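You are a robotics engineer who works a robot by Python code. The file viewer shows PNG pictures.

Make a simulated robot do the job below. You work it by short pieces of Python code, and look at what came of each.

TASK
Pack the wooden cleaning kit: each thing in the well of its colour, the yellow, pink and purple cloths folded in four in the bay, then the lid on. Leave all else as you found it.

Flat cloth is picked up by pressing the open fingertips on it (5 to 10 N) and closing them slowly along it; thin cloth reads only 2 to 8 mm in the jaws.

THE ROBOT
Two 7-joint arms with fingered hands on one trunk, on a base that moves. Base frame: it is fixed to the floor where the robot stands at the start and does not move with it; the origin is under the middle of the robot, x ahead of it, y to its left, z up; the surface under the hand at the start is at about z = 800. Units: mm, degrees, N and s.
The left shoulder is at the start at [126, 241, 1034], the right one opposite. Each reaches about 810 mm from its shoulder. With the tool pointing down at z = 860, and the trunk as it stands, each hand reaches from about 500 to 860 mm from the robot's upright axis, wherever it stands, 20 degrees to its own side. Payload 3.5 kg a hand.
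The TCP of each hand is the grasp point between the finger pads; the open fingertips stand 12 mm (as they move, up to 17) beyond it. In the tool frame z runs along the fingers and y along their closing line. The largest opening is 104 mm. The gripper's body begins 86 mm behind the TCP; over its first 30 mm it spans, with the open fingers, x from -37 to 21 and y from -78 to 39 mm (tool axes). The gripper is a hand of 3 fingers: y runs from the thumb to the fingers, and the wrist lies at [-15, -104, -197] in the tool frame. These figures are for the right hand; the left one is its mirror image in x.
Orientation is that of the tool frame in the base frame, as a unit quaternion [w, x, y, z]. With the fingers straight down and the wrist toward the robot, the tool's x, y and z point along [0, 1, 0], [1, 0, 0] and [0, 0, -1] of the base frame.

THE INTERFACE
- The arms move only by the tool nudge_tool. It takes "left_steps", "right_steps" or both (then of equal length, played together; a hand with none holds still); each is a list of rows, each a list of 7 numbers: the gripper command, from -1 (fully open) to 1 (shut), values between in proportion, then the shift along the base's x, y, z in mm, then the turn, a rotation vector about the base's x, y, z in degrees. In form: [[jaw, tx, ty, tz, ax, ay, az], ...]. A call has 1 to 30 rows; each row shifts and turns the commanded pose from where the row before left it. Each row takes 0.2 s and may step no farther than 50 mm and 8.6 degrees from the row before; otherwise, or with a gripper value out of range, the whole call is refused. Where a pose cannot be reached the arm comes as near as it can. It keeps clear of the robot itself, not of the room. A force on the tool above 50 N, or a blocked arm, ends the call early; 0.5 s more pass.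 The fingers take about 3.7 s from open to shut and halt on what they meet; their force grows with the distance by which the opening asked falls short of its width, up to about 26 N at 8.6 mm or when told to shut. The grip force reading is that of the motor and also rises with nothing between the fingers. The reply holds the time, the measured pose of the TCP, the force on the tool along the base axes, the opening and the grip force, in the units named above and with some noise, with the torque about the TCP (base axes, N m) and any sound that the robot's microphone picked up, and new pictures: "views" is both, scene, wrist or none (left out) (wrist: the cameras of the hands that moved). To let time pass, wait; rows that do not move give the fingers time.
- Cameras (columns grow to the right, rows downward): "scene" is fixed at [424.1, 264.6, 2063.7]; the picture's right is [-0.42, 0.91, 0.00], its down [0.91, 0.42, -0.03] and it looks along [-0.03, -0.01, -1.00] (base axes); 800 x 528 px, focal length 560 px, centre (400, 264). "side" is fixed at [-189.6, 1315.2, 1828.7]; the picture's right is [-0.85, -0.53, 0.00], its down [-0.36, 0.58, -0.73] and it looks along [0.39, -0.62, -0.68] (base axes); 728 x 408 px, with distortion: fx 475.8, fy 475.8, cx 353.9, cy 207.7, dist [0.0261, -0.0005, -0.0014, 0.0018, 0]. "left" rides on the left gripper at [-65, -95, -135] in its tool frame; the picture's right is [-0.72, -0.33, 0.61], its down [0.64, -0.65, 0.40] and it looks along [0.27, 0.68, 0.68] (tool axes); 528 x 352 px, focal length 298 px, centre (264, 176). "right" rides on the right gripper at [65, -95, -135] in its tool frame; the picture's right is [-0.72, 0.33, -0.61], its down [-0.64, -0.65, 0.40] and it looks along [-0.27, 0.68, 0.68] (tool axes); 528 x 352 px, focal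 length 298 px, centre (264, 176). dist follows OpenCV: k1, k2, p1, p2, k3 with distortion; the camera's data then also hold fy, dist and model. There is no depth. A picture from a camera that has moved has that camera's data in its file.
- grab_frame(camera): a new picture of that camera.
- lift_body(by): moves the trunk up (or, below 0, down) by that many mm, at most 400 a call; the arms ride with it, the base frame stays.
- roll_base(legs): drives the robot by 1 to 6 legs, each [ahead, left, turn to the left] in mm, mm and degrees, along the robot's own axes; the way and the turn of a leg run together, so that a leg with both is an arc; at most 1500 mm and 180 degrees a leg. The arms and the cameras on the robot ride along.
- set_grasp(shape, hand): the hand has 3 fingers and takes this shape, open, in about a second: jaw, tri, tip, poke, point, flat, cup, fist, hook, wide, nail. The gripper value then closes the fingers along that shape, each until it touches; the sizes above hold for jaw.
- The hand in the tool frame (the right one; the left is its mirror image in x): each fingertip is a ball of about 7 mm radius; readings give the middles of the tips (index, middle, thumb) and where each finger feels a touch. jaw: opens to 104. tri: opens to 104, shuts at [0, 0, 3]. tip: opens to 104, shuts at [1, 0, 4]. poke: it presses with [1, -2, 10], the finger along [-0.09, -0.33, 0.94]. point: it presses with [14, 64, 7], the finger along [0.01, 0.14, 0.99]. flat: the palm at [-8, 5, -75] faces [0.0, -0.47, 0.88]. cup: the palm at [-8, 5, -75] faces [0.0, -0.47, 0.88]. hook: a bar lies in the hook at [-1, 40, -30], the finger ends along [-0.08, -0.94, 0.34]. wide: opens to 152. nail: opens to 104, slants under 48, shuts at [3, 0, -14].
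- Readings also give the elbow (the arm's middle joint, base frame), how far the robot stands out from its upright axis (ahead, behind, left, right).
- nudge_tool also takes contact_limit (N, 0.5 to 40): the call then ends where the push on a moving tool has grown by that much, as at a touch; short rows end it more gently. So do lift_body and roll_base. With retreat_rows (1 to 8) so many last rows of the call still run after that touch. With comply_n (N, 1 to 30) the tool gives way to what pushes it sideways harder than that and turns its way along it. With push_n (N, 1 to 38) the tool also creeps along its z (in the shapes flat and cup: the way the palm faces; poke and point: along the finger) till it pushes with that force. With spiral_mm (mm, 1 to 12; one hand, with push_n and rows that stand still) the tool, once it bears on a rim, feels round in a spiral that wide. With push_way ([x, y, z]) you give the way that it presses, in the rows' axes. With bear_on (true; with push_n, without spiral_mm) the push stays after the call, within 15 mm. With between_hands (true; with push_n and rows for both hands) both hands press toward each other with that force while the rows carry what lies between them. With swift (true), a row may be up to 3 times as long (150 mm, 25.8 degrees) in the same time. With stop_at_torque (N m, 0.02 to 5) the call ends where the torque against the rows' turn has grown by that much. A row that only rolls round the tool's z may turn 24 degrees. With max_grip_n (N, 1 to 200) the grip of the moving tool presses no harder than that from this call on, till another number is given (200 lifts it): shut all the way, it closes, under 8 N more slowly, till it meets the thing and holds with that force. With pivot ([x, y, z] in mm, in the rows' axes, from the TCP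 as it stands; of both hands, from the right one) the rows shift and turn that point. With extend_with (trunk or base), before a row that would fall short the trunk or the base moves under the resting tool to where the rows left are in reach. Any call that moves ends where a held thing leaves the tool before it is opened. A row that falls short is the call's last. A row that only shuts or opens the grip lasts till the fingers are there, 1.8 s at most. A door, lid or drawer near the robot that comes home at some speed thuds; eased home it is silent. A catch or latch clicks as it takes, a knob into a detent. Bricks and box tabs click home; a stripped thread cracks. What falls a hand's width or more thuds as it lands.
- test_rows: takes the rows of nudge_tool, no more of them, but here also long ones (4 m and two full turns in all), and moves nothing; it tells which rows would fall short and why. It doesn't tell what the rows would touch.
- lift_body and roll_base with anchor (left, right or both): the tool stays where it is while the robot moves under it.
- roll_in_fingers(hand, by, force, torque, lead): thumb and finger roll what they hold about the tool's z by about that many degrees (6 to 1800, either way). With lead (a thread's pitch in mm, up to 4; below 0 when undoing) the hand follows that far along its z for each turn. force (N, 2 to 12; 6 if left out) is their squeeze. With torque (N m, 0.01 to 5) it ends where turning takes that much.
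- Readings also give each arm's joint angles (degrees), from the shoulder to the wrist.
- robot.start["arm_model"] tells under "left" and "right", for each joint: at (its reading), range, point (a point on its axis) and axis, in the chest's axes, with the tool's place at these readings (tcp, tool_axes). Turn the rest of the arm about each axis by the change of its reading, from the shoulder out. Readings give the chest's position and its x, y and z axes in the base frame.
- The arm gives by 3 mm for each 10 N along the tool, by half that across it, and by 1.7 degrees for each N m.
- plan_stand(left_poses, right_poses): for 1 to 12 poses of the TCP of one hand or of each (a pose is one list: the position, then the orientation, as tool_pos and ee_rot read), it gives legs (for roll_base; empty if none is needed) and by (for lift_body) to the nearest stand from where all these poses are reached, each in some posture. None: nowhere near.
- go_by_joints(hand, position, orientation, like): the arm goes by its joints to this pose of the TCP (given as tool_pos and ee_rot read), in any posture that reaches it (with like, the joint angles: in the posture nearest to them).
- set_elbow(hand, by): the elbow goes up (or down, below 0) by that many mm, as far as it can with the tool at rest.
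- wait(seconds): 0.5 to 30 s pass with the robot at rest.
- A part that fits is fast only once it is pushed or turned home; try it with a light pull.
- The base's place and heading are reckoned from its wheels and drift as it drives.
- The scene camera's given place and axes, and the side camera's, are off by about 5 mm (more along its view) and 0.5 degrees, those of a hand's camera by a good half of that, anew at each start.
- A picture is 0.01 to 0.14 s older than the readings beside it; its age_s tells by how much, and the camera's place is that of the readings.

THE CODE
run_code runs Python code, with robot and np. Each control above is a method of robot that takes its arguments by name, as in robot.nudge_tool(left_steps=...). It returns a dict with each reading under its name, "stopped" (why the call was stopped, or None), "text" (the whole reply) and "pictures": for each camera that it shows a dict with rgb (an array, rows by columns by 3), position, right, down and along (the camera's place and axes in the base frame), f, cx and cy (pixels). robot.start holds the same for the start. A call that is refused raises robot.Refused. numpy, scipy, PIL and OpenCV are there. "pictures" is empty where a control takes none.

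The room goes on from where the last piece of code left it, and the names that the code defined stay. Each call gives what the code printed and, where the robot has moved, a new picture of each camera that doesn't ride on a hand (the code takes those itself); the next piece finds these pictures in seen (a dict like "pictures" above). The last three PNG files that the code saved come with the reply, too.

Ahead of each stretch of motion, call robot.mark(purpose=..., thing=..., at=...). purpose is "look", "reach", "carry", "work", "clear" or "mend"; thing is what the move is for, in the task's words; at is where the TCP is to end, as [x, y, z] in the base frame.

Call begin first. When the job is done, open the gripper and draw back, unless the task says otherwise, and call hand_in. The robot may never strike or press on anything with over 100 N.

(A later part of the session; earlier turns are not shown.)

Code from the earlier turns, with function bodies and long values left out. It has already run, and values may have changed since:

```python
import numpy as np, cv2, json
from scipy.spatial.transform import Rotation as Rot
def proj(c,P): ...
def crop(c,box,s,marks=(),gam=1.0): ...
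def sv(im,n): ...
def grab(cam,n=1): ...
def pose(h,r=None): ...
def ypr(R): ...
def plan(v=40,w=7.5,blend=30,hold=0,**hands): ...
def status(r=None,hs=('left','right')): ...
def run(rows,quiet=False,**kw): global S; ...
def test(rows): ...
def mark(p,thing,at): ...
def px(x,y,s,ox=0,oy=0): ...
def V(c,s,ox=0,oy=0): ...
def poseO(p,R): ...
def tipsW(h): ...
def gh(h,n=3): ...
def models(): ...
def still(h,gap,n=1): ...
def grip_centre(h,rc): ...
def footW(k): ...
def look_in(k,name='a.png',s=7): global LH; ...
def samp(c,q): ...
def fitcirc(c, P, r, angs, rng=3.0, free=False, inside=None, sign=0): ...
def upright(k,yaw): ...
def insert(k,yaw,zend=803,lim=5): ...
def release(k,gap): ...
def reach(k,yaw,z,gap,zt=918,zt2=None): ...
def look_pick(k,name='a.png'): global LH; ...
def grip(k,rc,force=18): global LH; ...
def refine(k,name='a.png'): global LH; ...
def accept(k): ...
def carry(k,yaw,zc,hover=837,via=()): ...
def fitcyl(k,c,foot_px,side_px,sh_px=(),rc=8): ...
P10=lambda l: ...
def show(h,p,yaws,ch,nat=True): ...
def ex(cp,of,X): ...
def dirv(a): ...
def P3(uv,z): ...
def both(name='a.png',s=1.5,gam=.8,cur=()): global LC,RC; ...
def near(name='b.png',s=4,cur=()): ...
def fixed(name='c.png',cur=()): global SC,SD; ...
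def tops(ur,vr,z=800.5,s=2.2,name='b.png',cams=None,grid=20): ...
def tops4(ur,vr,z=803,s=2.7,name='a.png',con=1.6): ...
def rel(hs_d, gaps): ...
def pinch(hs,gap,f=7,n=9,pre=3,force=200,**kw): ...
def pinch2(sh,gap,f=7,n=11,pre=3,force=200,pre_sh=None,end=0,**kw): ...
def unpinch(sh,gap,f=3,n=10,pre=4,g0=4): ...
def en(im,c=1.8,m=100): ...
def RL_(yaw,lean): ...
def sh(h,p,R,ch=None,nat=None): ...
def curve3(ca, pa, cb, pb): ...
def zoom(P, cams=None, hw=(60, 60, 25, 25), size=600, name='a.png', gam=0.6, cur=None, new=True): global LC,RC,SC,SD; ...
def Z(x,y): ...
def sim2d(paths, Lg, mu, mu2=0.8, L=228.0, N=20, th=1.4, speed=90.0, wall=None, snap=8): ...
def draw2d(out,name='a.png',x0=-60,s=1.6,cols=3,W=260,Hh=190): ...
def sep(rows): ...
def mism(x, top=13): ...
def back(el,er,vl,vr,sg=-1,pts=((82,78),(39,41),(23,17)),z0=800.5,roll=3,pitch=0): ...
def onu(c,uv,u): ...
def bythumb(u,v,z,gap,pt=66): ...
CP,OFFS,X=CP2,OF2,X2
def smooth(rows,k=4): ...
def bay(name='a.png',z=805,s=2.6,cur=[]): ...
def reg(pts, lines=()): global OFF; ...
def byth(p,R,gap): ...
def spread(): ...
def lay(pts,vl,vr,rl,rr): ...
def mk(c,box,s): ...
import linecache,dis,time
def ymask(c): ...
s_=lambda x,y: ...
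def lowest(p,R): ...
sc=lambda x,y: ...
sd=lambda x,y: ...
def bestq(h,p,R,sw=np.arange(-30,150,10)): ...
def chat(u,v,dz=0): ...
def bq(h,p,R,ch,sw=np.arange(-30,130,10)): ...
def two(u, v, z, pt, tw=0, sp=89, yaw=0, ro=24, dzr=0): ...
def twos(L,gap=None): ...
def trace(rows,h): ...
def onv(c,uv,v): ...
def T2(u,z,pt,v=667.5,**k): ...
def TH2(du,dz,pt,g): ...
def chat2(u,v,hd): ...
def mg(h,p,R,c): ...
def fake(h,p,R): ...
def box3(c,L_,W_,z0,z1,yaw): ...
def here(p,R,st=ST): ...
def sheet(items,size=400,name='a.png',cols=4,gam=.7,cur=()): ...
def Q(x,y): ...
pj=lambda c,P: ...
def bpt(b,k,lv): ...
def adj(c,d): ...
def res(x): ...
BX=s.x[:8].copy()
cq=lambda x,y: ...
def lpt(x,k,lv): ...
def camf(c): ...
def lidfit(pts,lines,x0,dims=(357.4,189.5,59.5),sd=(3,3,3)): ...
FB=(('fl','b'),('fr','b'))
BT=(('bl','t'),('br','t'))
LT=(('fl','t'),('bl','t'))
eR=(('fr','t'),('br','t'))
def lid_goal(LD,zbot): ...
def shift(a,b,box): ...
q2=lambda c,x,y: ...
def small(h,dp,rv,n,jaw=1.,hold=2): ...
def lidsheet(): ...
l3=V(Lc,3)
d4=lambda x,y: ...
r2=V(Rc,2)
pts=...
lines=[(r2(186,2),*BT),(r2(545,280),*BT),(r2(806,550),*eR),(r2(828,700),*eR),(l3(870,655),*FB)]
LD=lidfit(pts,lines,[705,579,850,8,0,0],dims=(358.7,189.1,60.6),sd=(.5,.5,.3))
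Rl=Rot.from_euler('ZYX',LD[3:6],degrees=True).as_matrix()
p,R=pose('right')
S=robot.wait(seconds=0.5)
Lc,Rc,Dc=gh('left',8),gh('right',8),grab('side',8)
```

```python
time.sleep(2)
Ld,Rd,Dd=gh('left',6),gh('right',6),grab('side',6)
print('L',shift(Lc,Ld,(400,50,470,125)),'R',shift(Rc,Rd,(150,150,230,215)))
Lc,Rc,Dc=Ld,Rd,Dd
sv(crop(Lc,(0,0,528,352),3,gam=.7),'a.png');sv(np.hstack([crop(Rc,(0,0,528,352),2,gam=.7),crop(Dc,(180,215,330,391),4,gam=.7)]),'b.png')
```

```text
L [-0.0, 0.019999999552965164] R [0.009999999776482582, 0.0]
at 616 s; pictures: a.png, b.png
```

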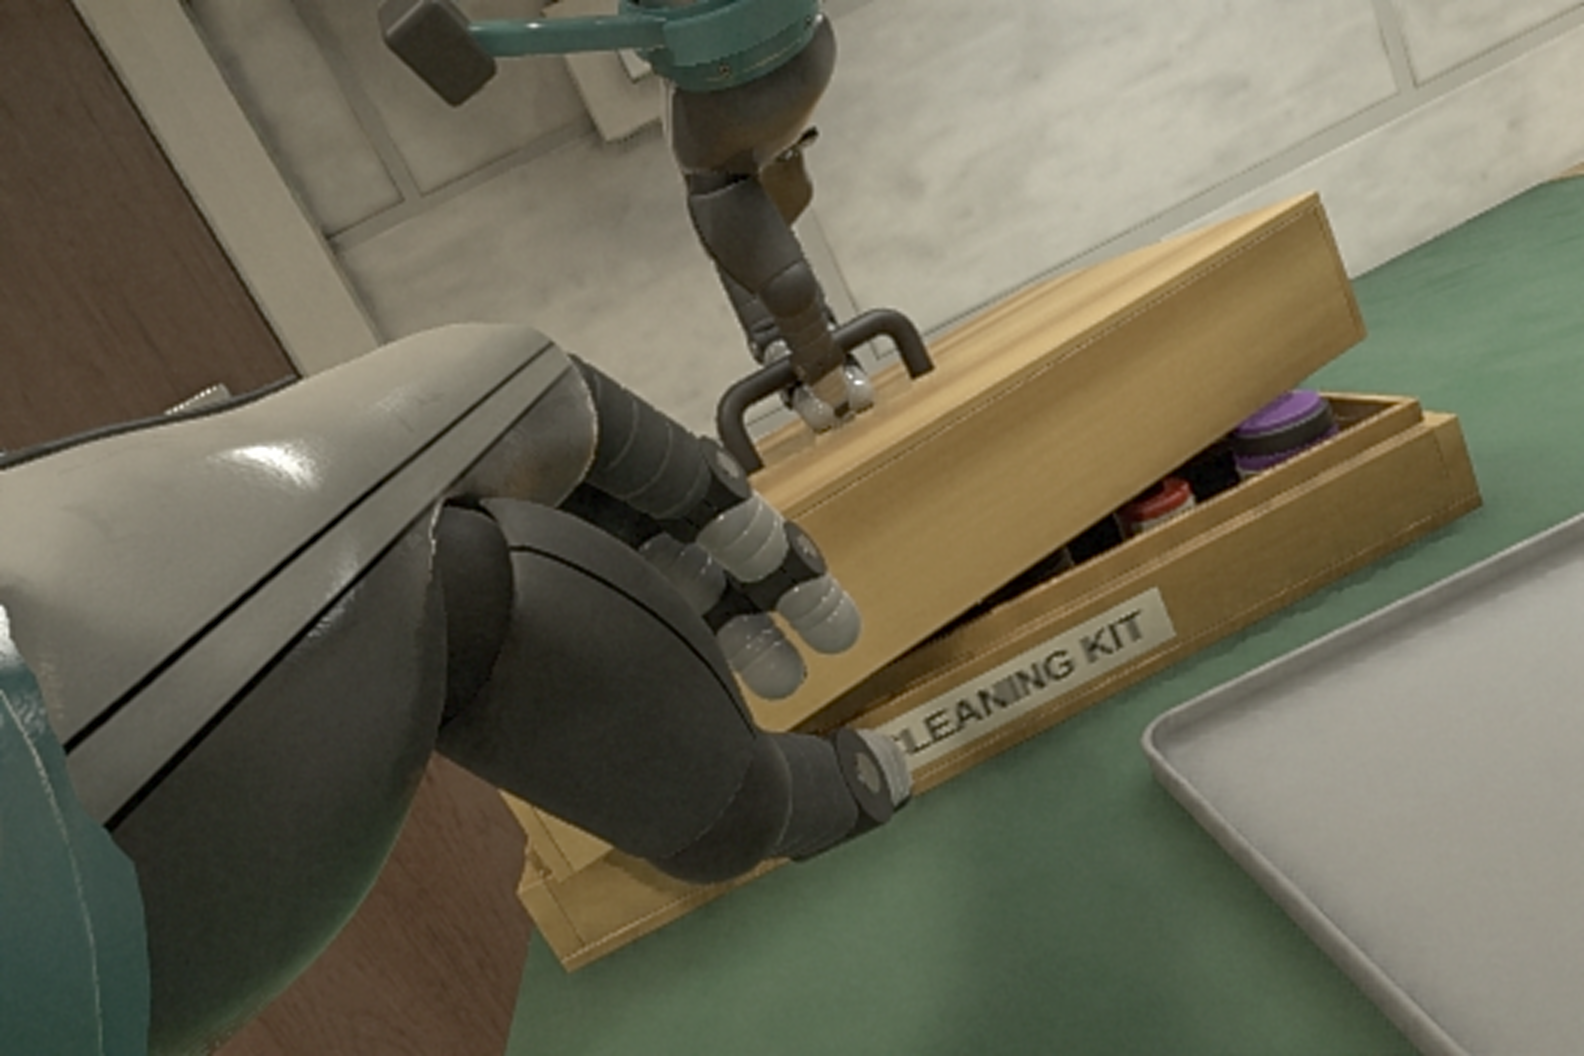

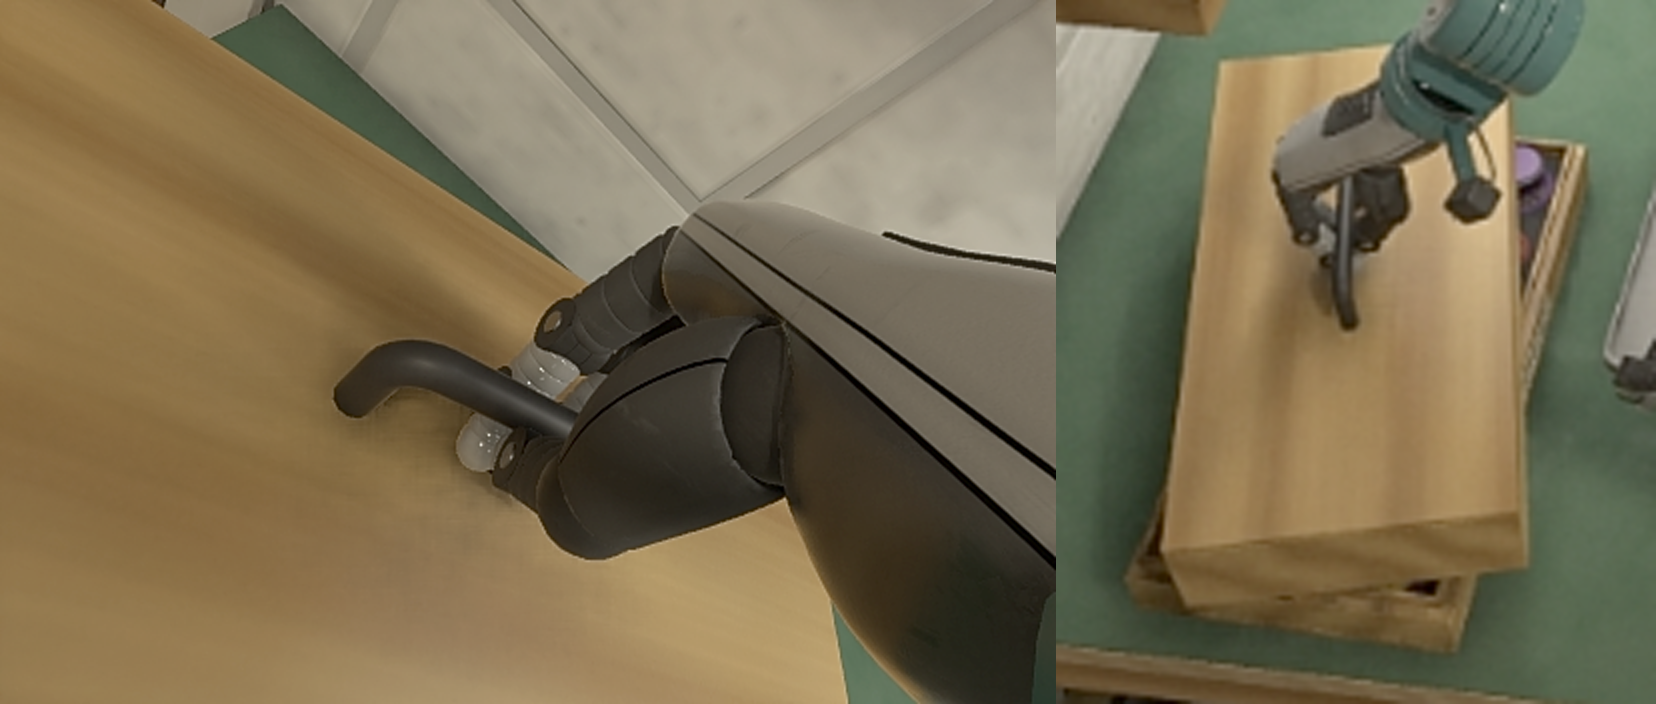

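```python
l3=V(Lc,3);d4=lambda x,y:(Dc,px(x-1056,y,4,180,215));r2=V(Rc,2)
pts=[(l3(1317,191),'fr','t'),(l3(1367,335),'fr','b'),(l3(558,881),'fl','b'),(d4(1522,510),'fl','t'),(d4(1528,566),'fl','b'),(d4(1162,551),'bl','t'),(d4(1185,610),'bl','b'),(d4(1221,62),'br','t')]
lines=[(r2(158,2),*BT),(r2(575,272),*BT),(r2(833,605),*eR),(r2(848,700),*eR),(l3(870,677),*FB)]
LD=lidfit(pts,lines,[705,579,850,12,0,0],dims=(358.7,189.1,60.6),sd=(.5,.5,.3))
Rl=Rot.from_euler('ZYX',LD[3:6],degrees=True).as_matrix();p,R=pose('right')
print('bar centre in tool',R.T@(LD[:3]+Rl@[0,0,91.5]-p))
for k in('purple','red','grey','orange','white','green','yellow','blue'): print(k,(Rl.T@(np.r_[X['w '+k][:2],855]-LD[:3])).round(1))
```

```text
pos [709.  579.9 853.2] ypr ['13.93', '0.50', '-0.94'] dims [358.6 189.2  60.7] sd ['0.37', '0.27', '0.45', '0.11', '0.25', '0.09', '0.46', '0.39', '0.26']
[0.4, 0.0, -0.0, 0.3, 0.3, 0.7, -0.6, 0.2, 0.3, 0.4, 0.1, -0.1, 0.4, -0.8, -0.7, 0.4, -0.0, -0.0, 0.2, -0.3, 1.2, -0.0, 0.1, 0.1, -0.1, -0.1, 0.1, -0.2, 0.1, -0.0]
fl [-40.6 -29.2  15.4]  fr [ 54.2 -19.9  21.3]  bl [-46.3  20.8  13.8]  br [48.4 30.1 19.6]  
bar centre in tool [ -0.8   4.7 -21.5]
purple [ -96.4 -123.    -1.1]
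red [-81.  -69.5  -0.1]
grey [-66.2 -14.7   0.9]
orange [ -42.  -137.6   -0.9]
white [-11.8 -30.4   1.2]
green [  12.2 -152.7   -0.6]
yellow [ 26.6 -98.5   0.4]
blue [ 42.  -44.4   1.4]
at 616 s; pictures: none, as the robot has not moved
```

```python
p,R=pose('right');dyaw=BX[2]-LD[3];D=Rot.from_euler('z',dyaw,degrees=True).as_matrix()
pg=np.array([BX[0],BX[1],LD[2]+3])+D@(p-LD[:3]);print(dyaw,pg-p)
rows=smooth(plan(right=[(p+[0,0,2.5],Rot.from_euler('z',dyaw*.12,degrees=True).as_matrix()@R),(pg,D@R)],v=2,w=1.8,blend=1,hold=3),3)
t=test(rows);print(len(rows['right_steps']),t)
if 'short' not in t:
    mark('mend','lid',pg);run(rows);print(S['right_fingertips'],S['right_torque'],S['right_touch'],S['right_mean force'])
    Lc,Rc,Sc,Dc=gh('left',8),gh('right',8),grab('scene',8),grab('side',8);lidsheet()
```

```text
-15.27120406108242 [-3.1  0.6  3. ]
15 every row is in reach
right fingertips at the last pose, as now bent (base frame): [[362.0, 841.0, 926.0], [366.0, 823.0, 926.0], [367.0, 834.0, 930.0]]
right [701.2 583.6 926.4] ypr [-17.4  -0.3   0.2] gap 0.7 grip 25.8 F [ 0.1  0.8 -3.2] q [79, 10, -90, 58, 42, -87, 104] el [ 530.  334. 1182.]
  t 619.5 stopped: None ['left_mean force: [1.36, 0.14, 1.06]', 'right_mean force: [-0.18, 0.6, -3.23]', 'right_touch: [[8.4, 9.3, -17.3], [-12.6, 17.2, -16.9], [2.2, 0.9, -20.2]]', "right joints allow a turn about the tool's z of: [20.0, -120.0]"]
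[[6.9, 2.0, 1.1], [-11.0, 3.3, 1.8], [-1.5, 5.1, -1.7]] [-0.11, 0.05, -0.09] [[8.4, 9.3, -17.3], [-12.6, 17.2, -16.9], [2.2, 0.9, -20.2]] [-0.18, 0.6, -3.23]
at 620 s; pictures: scene, side, a.png
```

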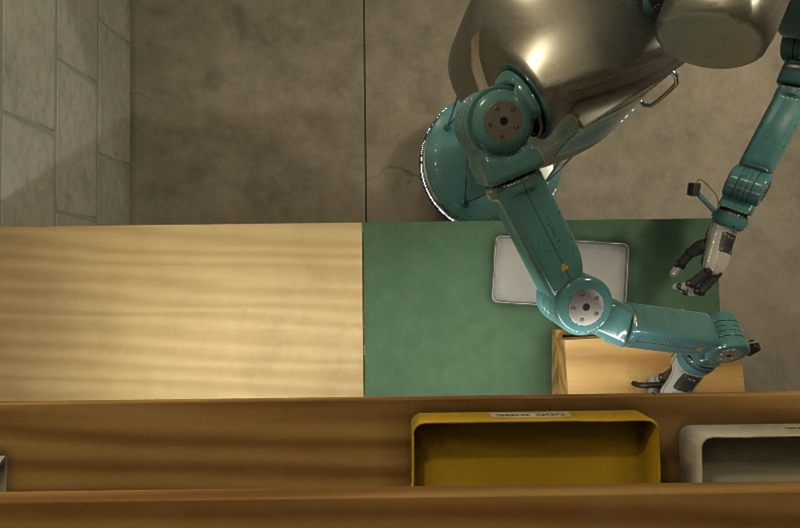

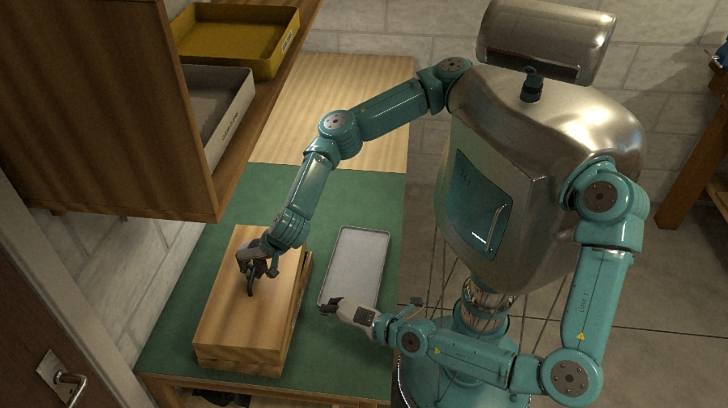

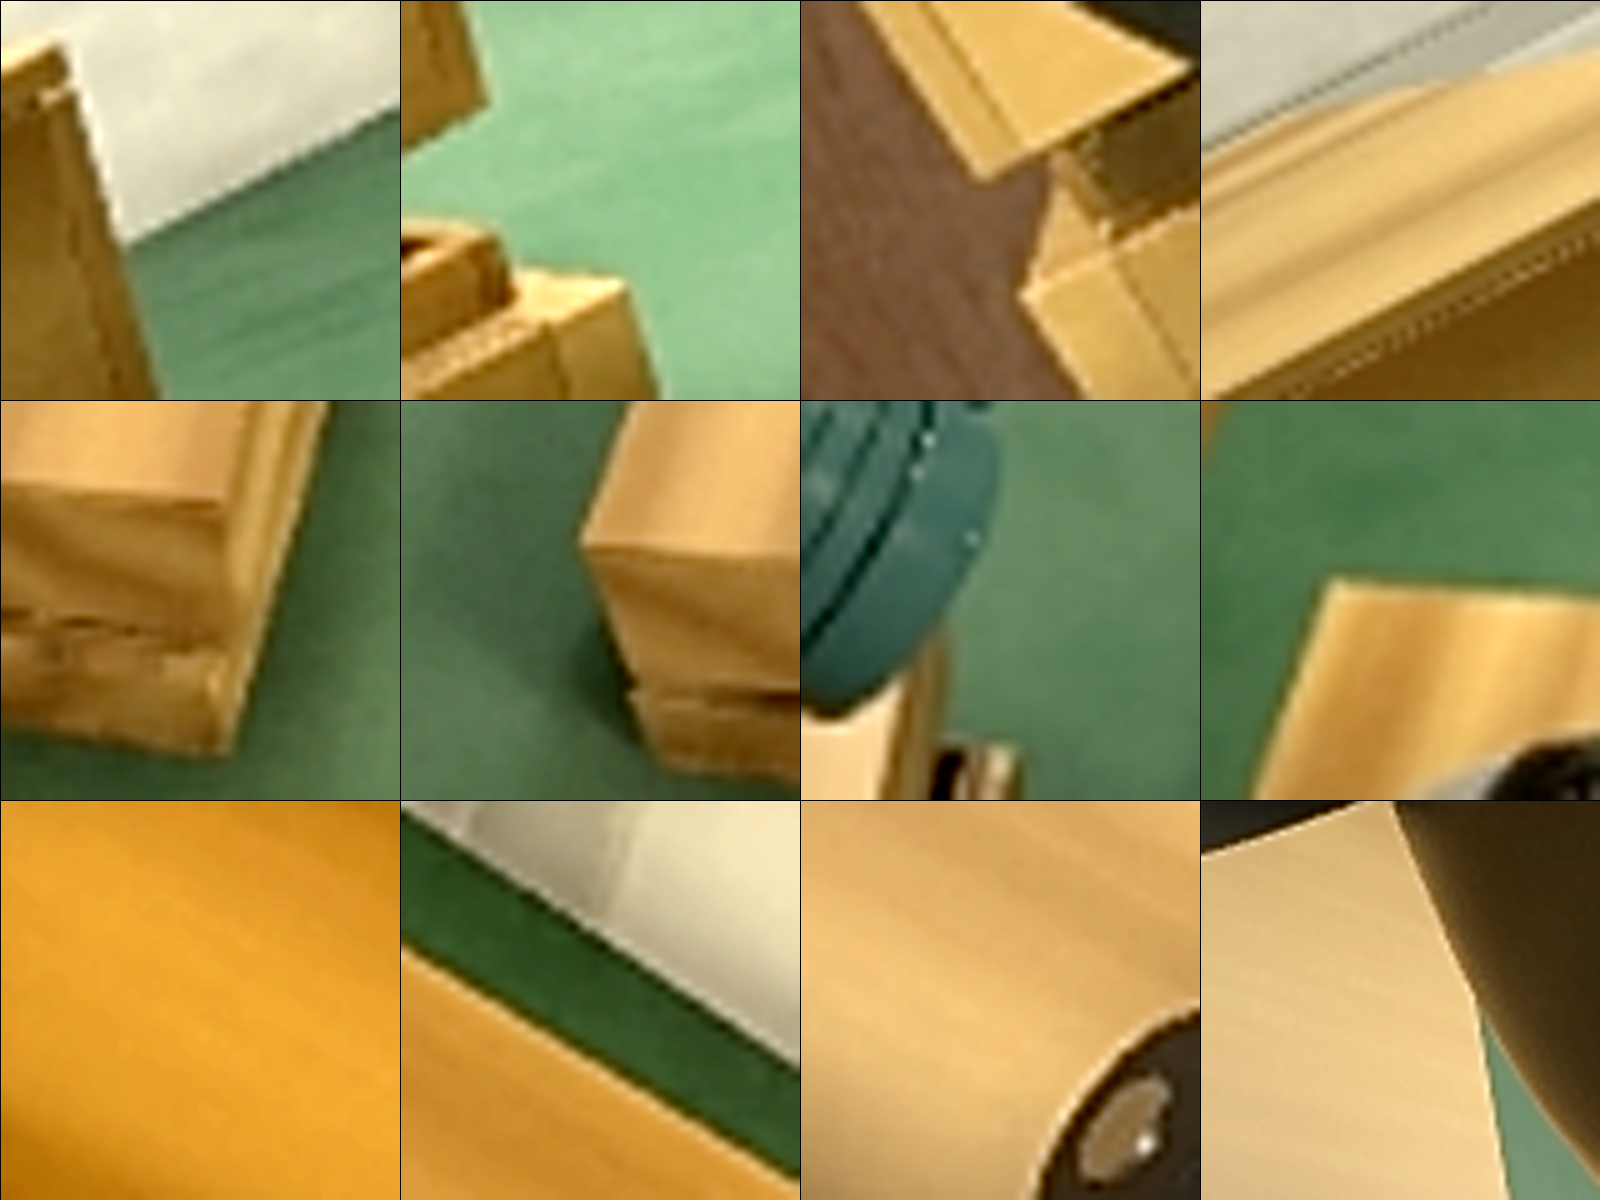

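```python
pts=[(Q(63,40),'fr','t'),(Q(490,104),'fr','b'),(Q(981,183),'fl','b'),(Q(222,500),'fl','t'),(Q(582,546),'bl','t'),(Q(1331,580),'br','t')]
lines=[(Q(461,2),('fr','b'),('fr','t')),(Q(860,2),('fl','b'),('fl','t')),(Q(1210,174),*BT),(Q(1590,50),*eR),(Q(405,947),*BT),(Q(795,1181),*BT),(Q(1480,1025),*eR),(Q(1508,1192),*eR),(Q(405,154),*FB),(Q(1185,68),*FB)]
print('box check',[(proj(camf(Lc),bpt(BX,k,'e'))-Q(*q)[1]).round(2) for k,q in(('fl',(1018,297)),('fr',(628,282)))])
LD=lidfit(pts,lines,[705,579,855,2,0,0],dims=(358.7,189.1,60.6),sd=(.5,.4,.3))
Rl=Rot.from_euler('ZYX',LD[3:6],degrees=True).as_matrix();p,R=pose('right')
print('bar centre in tool',R.T@(LD[:3]+Rl@[0,0,91.5]-p))
```

```text
box check [array([ 0.1, -0.4]), array([-0.3, -0.2])]
pos [709.9 579.9 854.5] ypr ['2.68', '-1.56', '-0.15'] dims [358.6 189.   60.7] sd ['0.39', '0.22', '0.33', '0.15', '0.18', '0.08', '0.45', '0.35', '0.25']
[-0.0, 0.1, 0.3, -0.0, -0.2, -0.2, -0.2, 0.3, -0.1, 0.0, -0.4, 0.7, -0.3, -0.2, 1.1, 0.9, -0.1, -0.1, -0.1, -0.1, 0.1, -0.1, -0.1, -0.1, 0.2, -0.3, -0.1, -0.1, -0.3, 0.3, -0.0]
fl [-7.4 -5.7 15.7]  fr [17.7 -6.6 16.6]  bl [-8.1  7.5 20.9]  br [17.   6.7 21.8]  
bar centre in tool [ -1.5   6.9 -19.6]
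at 620 s; pictures: none, as the robot has not moved
```

```python
pg,Rg=lid_goal(LD,849.5);print(pg-p,ypr(Rg))
rows=smooth(plan(right=[(pg,Rg)],v=1.5,w=.8,hold=3),3)
t=test(rows);print(len(rows['right_steps']),t)
if 'short' not in t:
    mark('mend','lid',pg);run(rows);print(S['right_fingertips'],S['right_torque'],S['right_touch'],S['right_mean force'])
    Lc,Rc,Sc,Dc=gh('left',8),gh('right',8),grab('scene',8),grab('side',8)
    def lidsheet():
        z=LD[2]+56
        sheet([(Lc,pj(Lc,[606,401,z]),20),(Lc,(483,130),20),(Lc,(170,288),20),(Lc,pj(Lc,[795,398,z]),25),
(Dc,pj(Dc,[614,757,870]),22),(Dc,pj(Dc,[803,753,870]),22),(Sc,pj(Sc,[608,400,880]),18),(Dc,pj(Dc,[795,396,905]),18),
(Sc,pj(Sc,[690,758,905]),20),(Rc,(115,22),20),(Rc,(280,125),20),(Rc,(420,310),40)])
    lidsheet()
```

```text
[-2.6 -0.1 -4.8] [-21.4  -1.8  -0.2]
12 every row is in reach
right fingertips at the last pose, as now bent (base frame): [[361.0, 839.0, 921.0], [363.0, 822.0, 920.0], [364.0, 831.0, 924.0]]
right [698.9 583.8 921.7] ypr [-21.2  -1.6  -0.2] gap 0.4 grip 26.2 F [ 0.   0.4 -3.1] q [79, 8, -89, 54, 43, -88, 105] el [ 523.  343. 1179.]
  t 622.0 stopped: None ['left_mean force: [1.32, 0.16, 1.05]', 'right_mean force: [-0.12, 0.31, -3.23]', 'right_touch: [[8.7, 9.8, -16.7], [-14.4, 16.8, -17.7], [1.9, 0.9, -20.3]]', "right joints allow a turn about the tool's z of: [20.0, -130.0]"]
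[[6.9, 2.0, 1.1], [-11.0, 3.3, 1.8], [-1.5, 5.1, -1.7]] [-0.07, 0.01, -0.04] [[8.7, 9.8, -16.7], [-14.4, 16.8, -17.7], [1.9, 0.9, -20.3]] [-0.12, 0.31, -3.23]
at 622 s; pictures: scene, side, a.png
```

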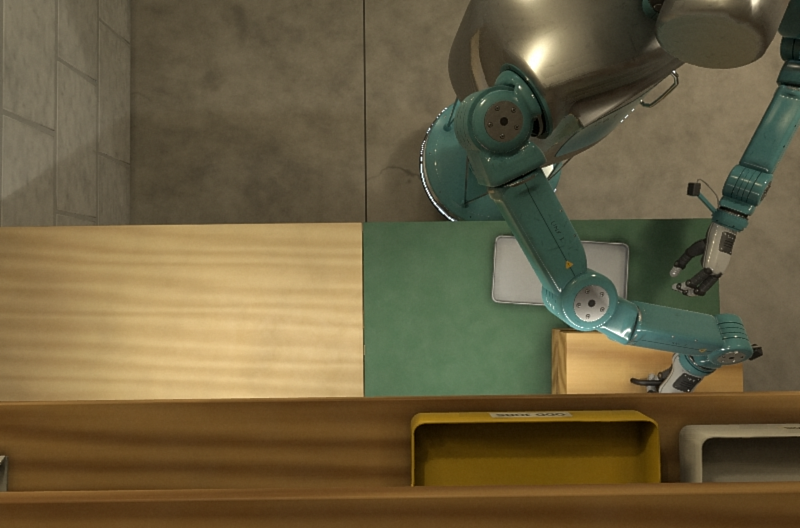

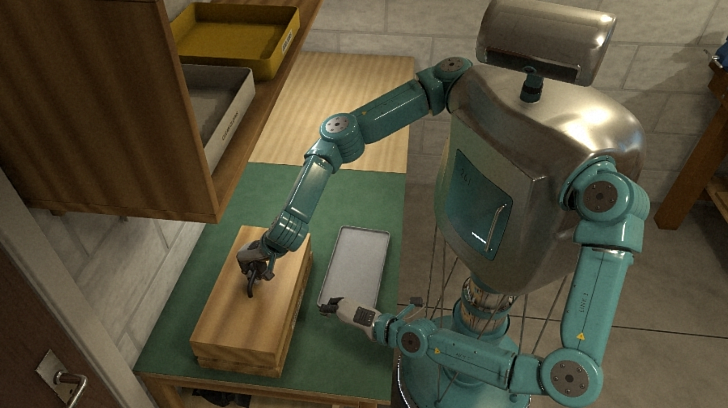

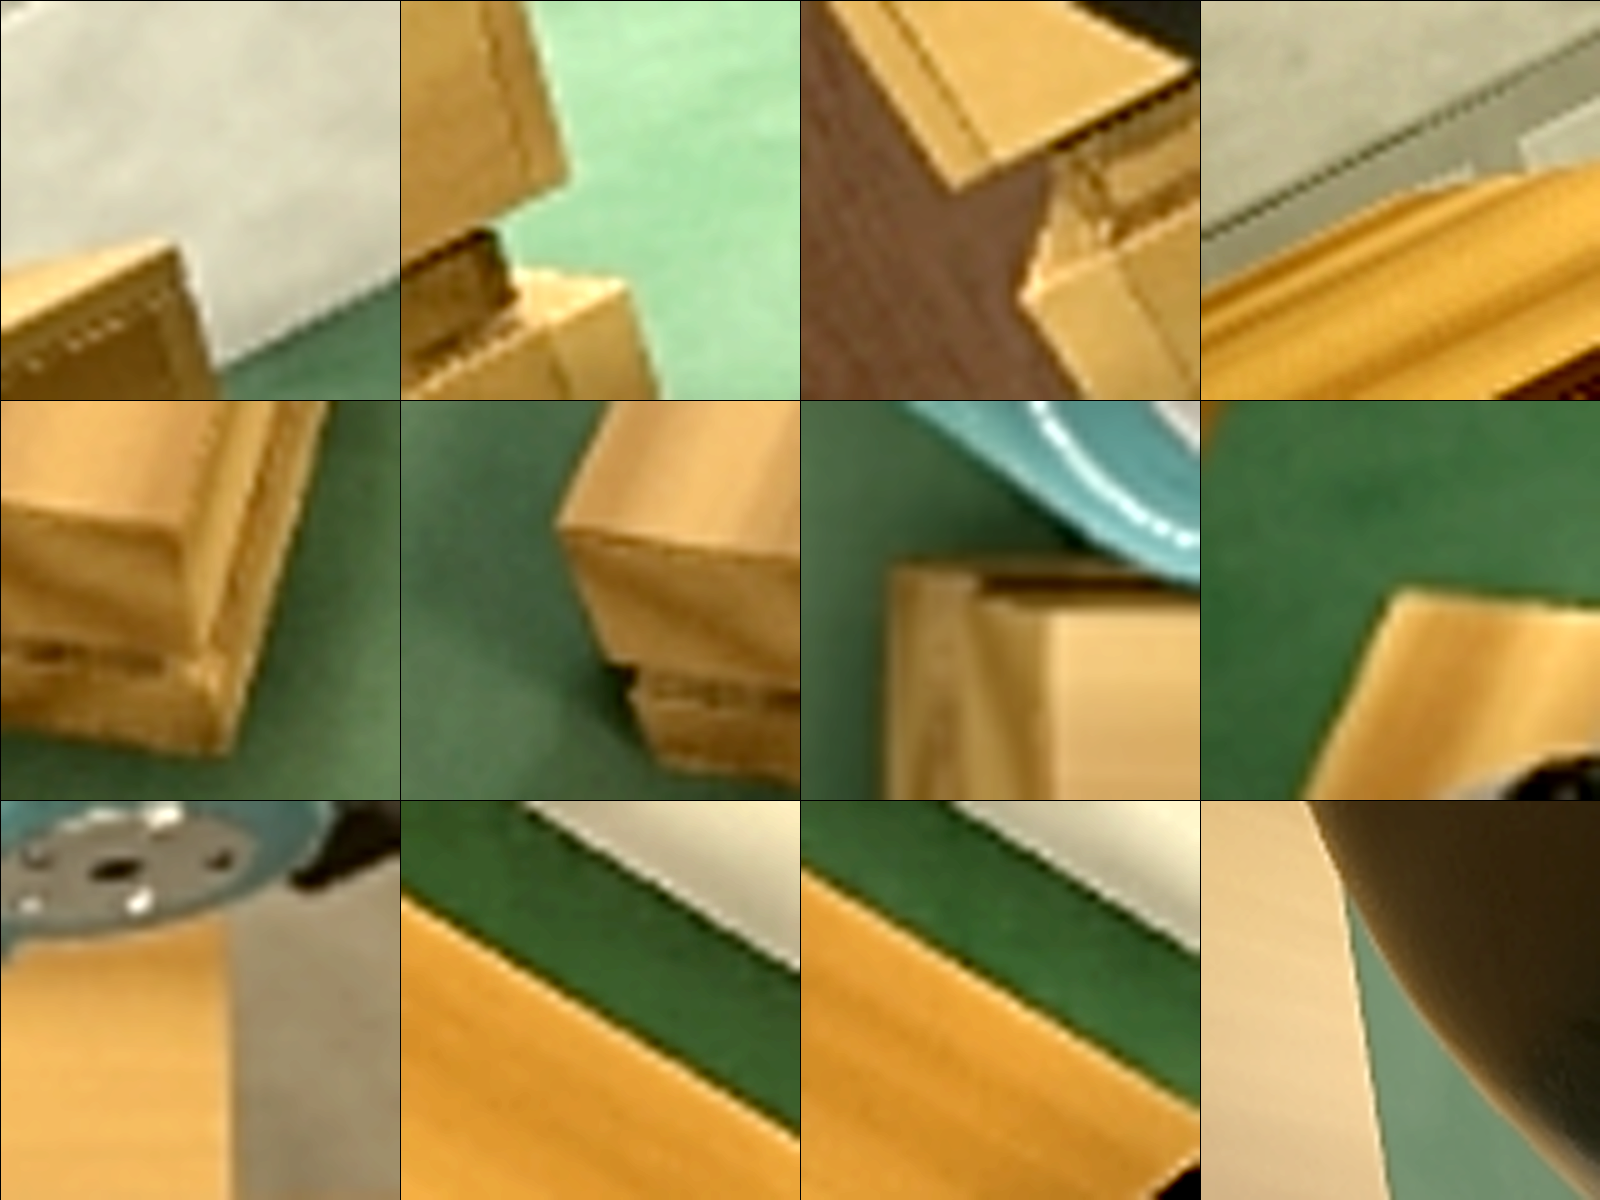

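```python
pts=[(Q(176,238),'fr','t'),(Q(572,182),'fr','b'),(Q(952,191),'fl','b'),(Q(179,531),'fl','t'),(Q(556,526),'bl','t'),(Q(1395,589),'br','t'),(Q(1052,611),'fr','t')]
lines=[(Q(514,2),('fr','b'),('fr','t')),(Q(828,2),('fl','b'),('fl','t')),(Q(1210,286),*BT),(Q(1590,161),*eR),(Q(405,893),*BT),(Q(795,1137),*BT),(Q(805,869),*BT),(Q(1195,1108),*BT),(Q(1346,910),*eR),(Q(1388,1192),*eR),(Q(405,266),*FB),(Q(1185,68),*FB),(Q(231,950),*LT),(Q(232,1180),*LT),(Q(1055,780),*eR)]
LD=lidfit(pts,lines,[705,579,850,-1,0,0],dims=(358.7,189.1,60.6),sd=(.5,.4,.3))
Rl=Rot.from_euler('ZYX',LD[3:6],degrees=True).as_matrix();p,R=pose('right')
print('bar centre in tool',R.T@(LD[:3]+Rl@[0,0,91.5]-p))
```

```text
pos [707.4 580.1 850.1] ypr ['-1.11', '-1.66', '0.18'] dims [358.5 189.1  60.8] sd ['0.34', '0.19', '0.31', '0.12', '0.17', '0.07', '0.36', '0.35', '0.25']
[0.4, 0.5, -0.1, -0.3, 0.0, -0.2, -0.2, -0.0, -0.0, 0.0, -0.0, 0.1, 0.5, 0.6, -0.6, -0.1, -0.0, 0.3, -0.2, 0.2, -0.1, 0.1, -0.1, -0.0, 0.2, -0.3, 0.1, 0.6, 0.4, -0.1, -0.0, 0.3, -0.0, -0.1, 0.2, -0.3, -0.0, -0.0]
fl [ 1.8  0.9 12.2]  fr [ 3.2 -0.3 11.1]  bl [ 1.3  1.6 17.7]  br [ 2.8  0.5 16.6]  
bar centre in tool [ -1.6   6.3 -20.1]
at 622 s; pictures: none, as the robot has not moved
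```

```python
p0=pose('right')[0]
rows={'right_steps':small('right',[-2.2,-.7,-1],[0,0,-.2],3,hold=2)['right_steps']+small('right',[0,0,-10.5],[0,0,0],7,hold=0)['right_steps']+small('right',[1.2,0,-3],[0,0,0],3,hold=3)['right_steps']}
mark('carry','lid',p0+[-1,-.7,-14.5]);run(rows,contact_limit=6);print(S['right_fingertips'],S['right_torque'],S['right_touch'],S.get('right_mean force'),pose('right')[0]-p0)
LD[2]=838;Lc,Rc,Sc,Dc=gh('left',8),gh('right',8),grab('scene',8),grab('side',8);lidsheet()
```

```text
right [697.3 582.4 907.6] ypr [-21.7  -2.1  -0.4] gap 0.7 grip 26.3 F [ 0.3  0.6 -2.3] q [78, 7, -91, 52, 44, -86, 105] el [ 521.  346. 1175.]
  t 625.8 stopped: None ['left_mean force: [1.29, 0.1, 1.07]', 'right_mean force: [0.17, 0.45, -2.33]', 'right_touch: [[8.4, 10.3, -16.8], [-14.3, 18.2, -16.5], [3.3, 0.1, -19.9]]', "right joints allow a turn about the tool's z of: [20.0, -90.0]"]
[[6.9, 2.0, 1.1], [-11.1, 3.2, 0.1], [-0.1, 5.6, -1.6]] [-0.14, 0.07, 0.0] [[8.4, 10.3, -16.8], [-14.3, 18.2, -16.5], [3.3, 0.1, -19.9]] [0.17, 0.45, -2.33] [ -1.5  -1.5 -14.1]
at 626 s; pictures: scene, side, a.png
```

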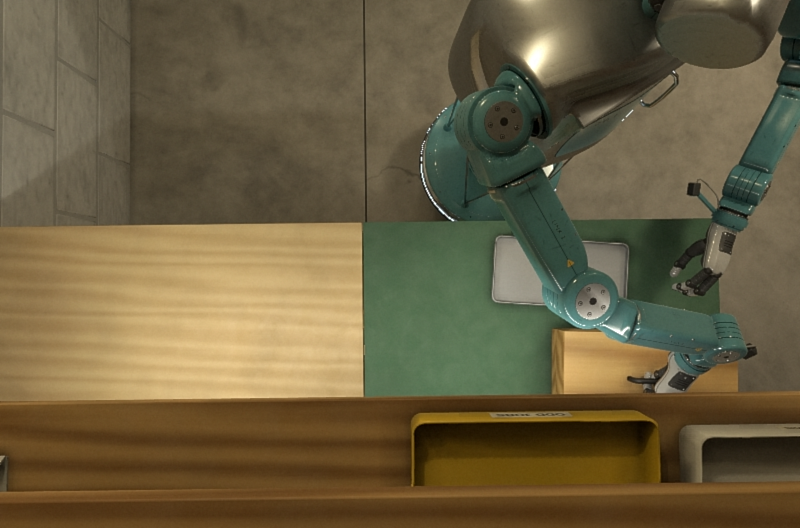

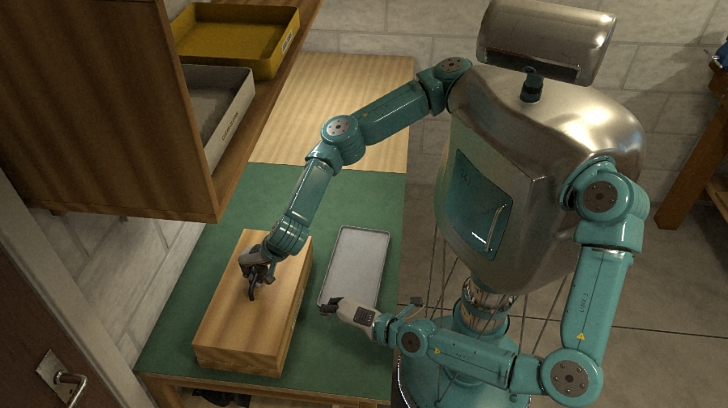

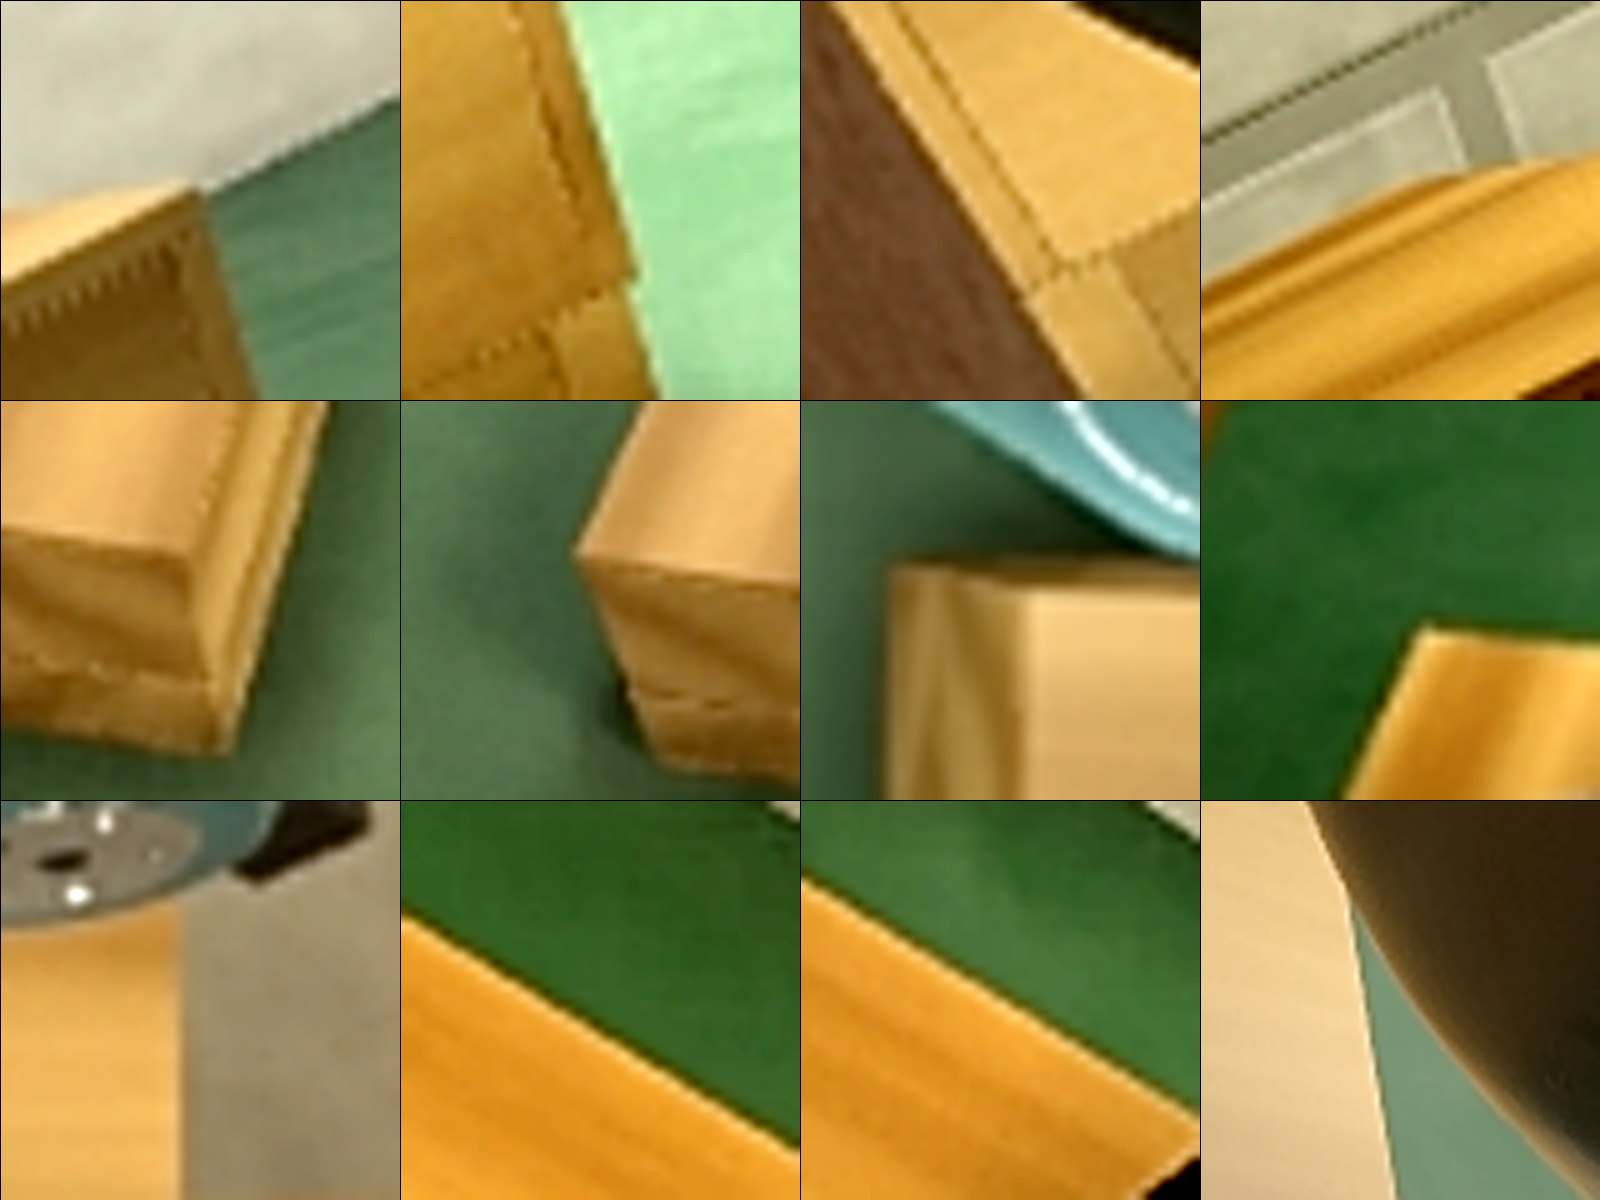

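```python
p1=pose('right')[0]
mark('work','lid',p1-[0,0,6]);run({'right_steps':[[1,0,0,0,0,0,0]]*9},push_n=28,push_way=[0,0,-1])
print(S['right_fingertips'],S['right_torque'],S['right_touch'],pose('right')[0]-p1)
Lp=Lc;Lc,Rc,Sc,Dc=gh('left',8),gh('right',8),grab('scene',8),grab('side',8);lidsheet()
sv(crop(Lc,(0,0,528,352),3,gam=.7),'b.png')
```

```text
right [699.2 582.5 906.3] ypr [-21.8  -1.3   0.1] gap 0.7 grip 26.7 F [-2.8 -4.4 23.5] q [78, 6, -91, 50, 43, -85, 105] el [ 519.  348. 1173.]
  t 627.8 stopped: None ['left_mean force: [1.09, 0.43, 1.07]', 'right_mean force: [-0.73, -4.23, 19.11]', 'right_touch: [[3.9, 2.7, 3.4], [-14.2, 16.8, -18.3], [1.8, -1.1, -20.2]]', "right joints allow a turn about the tool's z of: [10.0, -80.0]"]
[[7.3, 0.6, -0.1], [-11.3, 1.6, 0.6], [-0.7, 5.0, -2.4]] [-0.12, -0.06, -0.05] [[3.9, 2.7, 3.4], [-14.2, 16.8, -18.3], [1.8, -1.1, -20.2]] [ 1.9  0.2 -1.3]
at 628 s; pictures: scene, side, a.png, b.png
```

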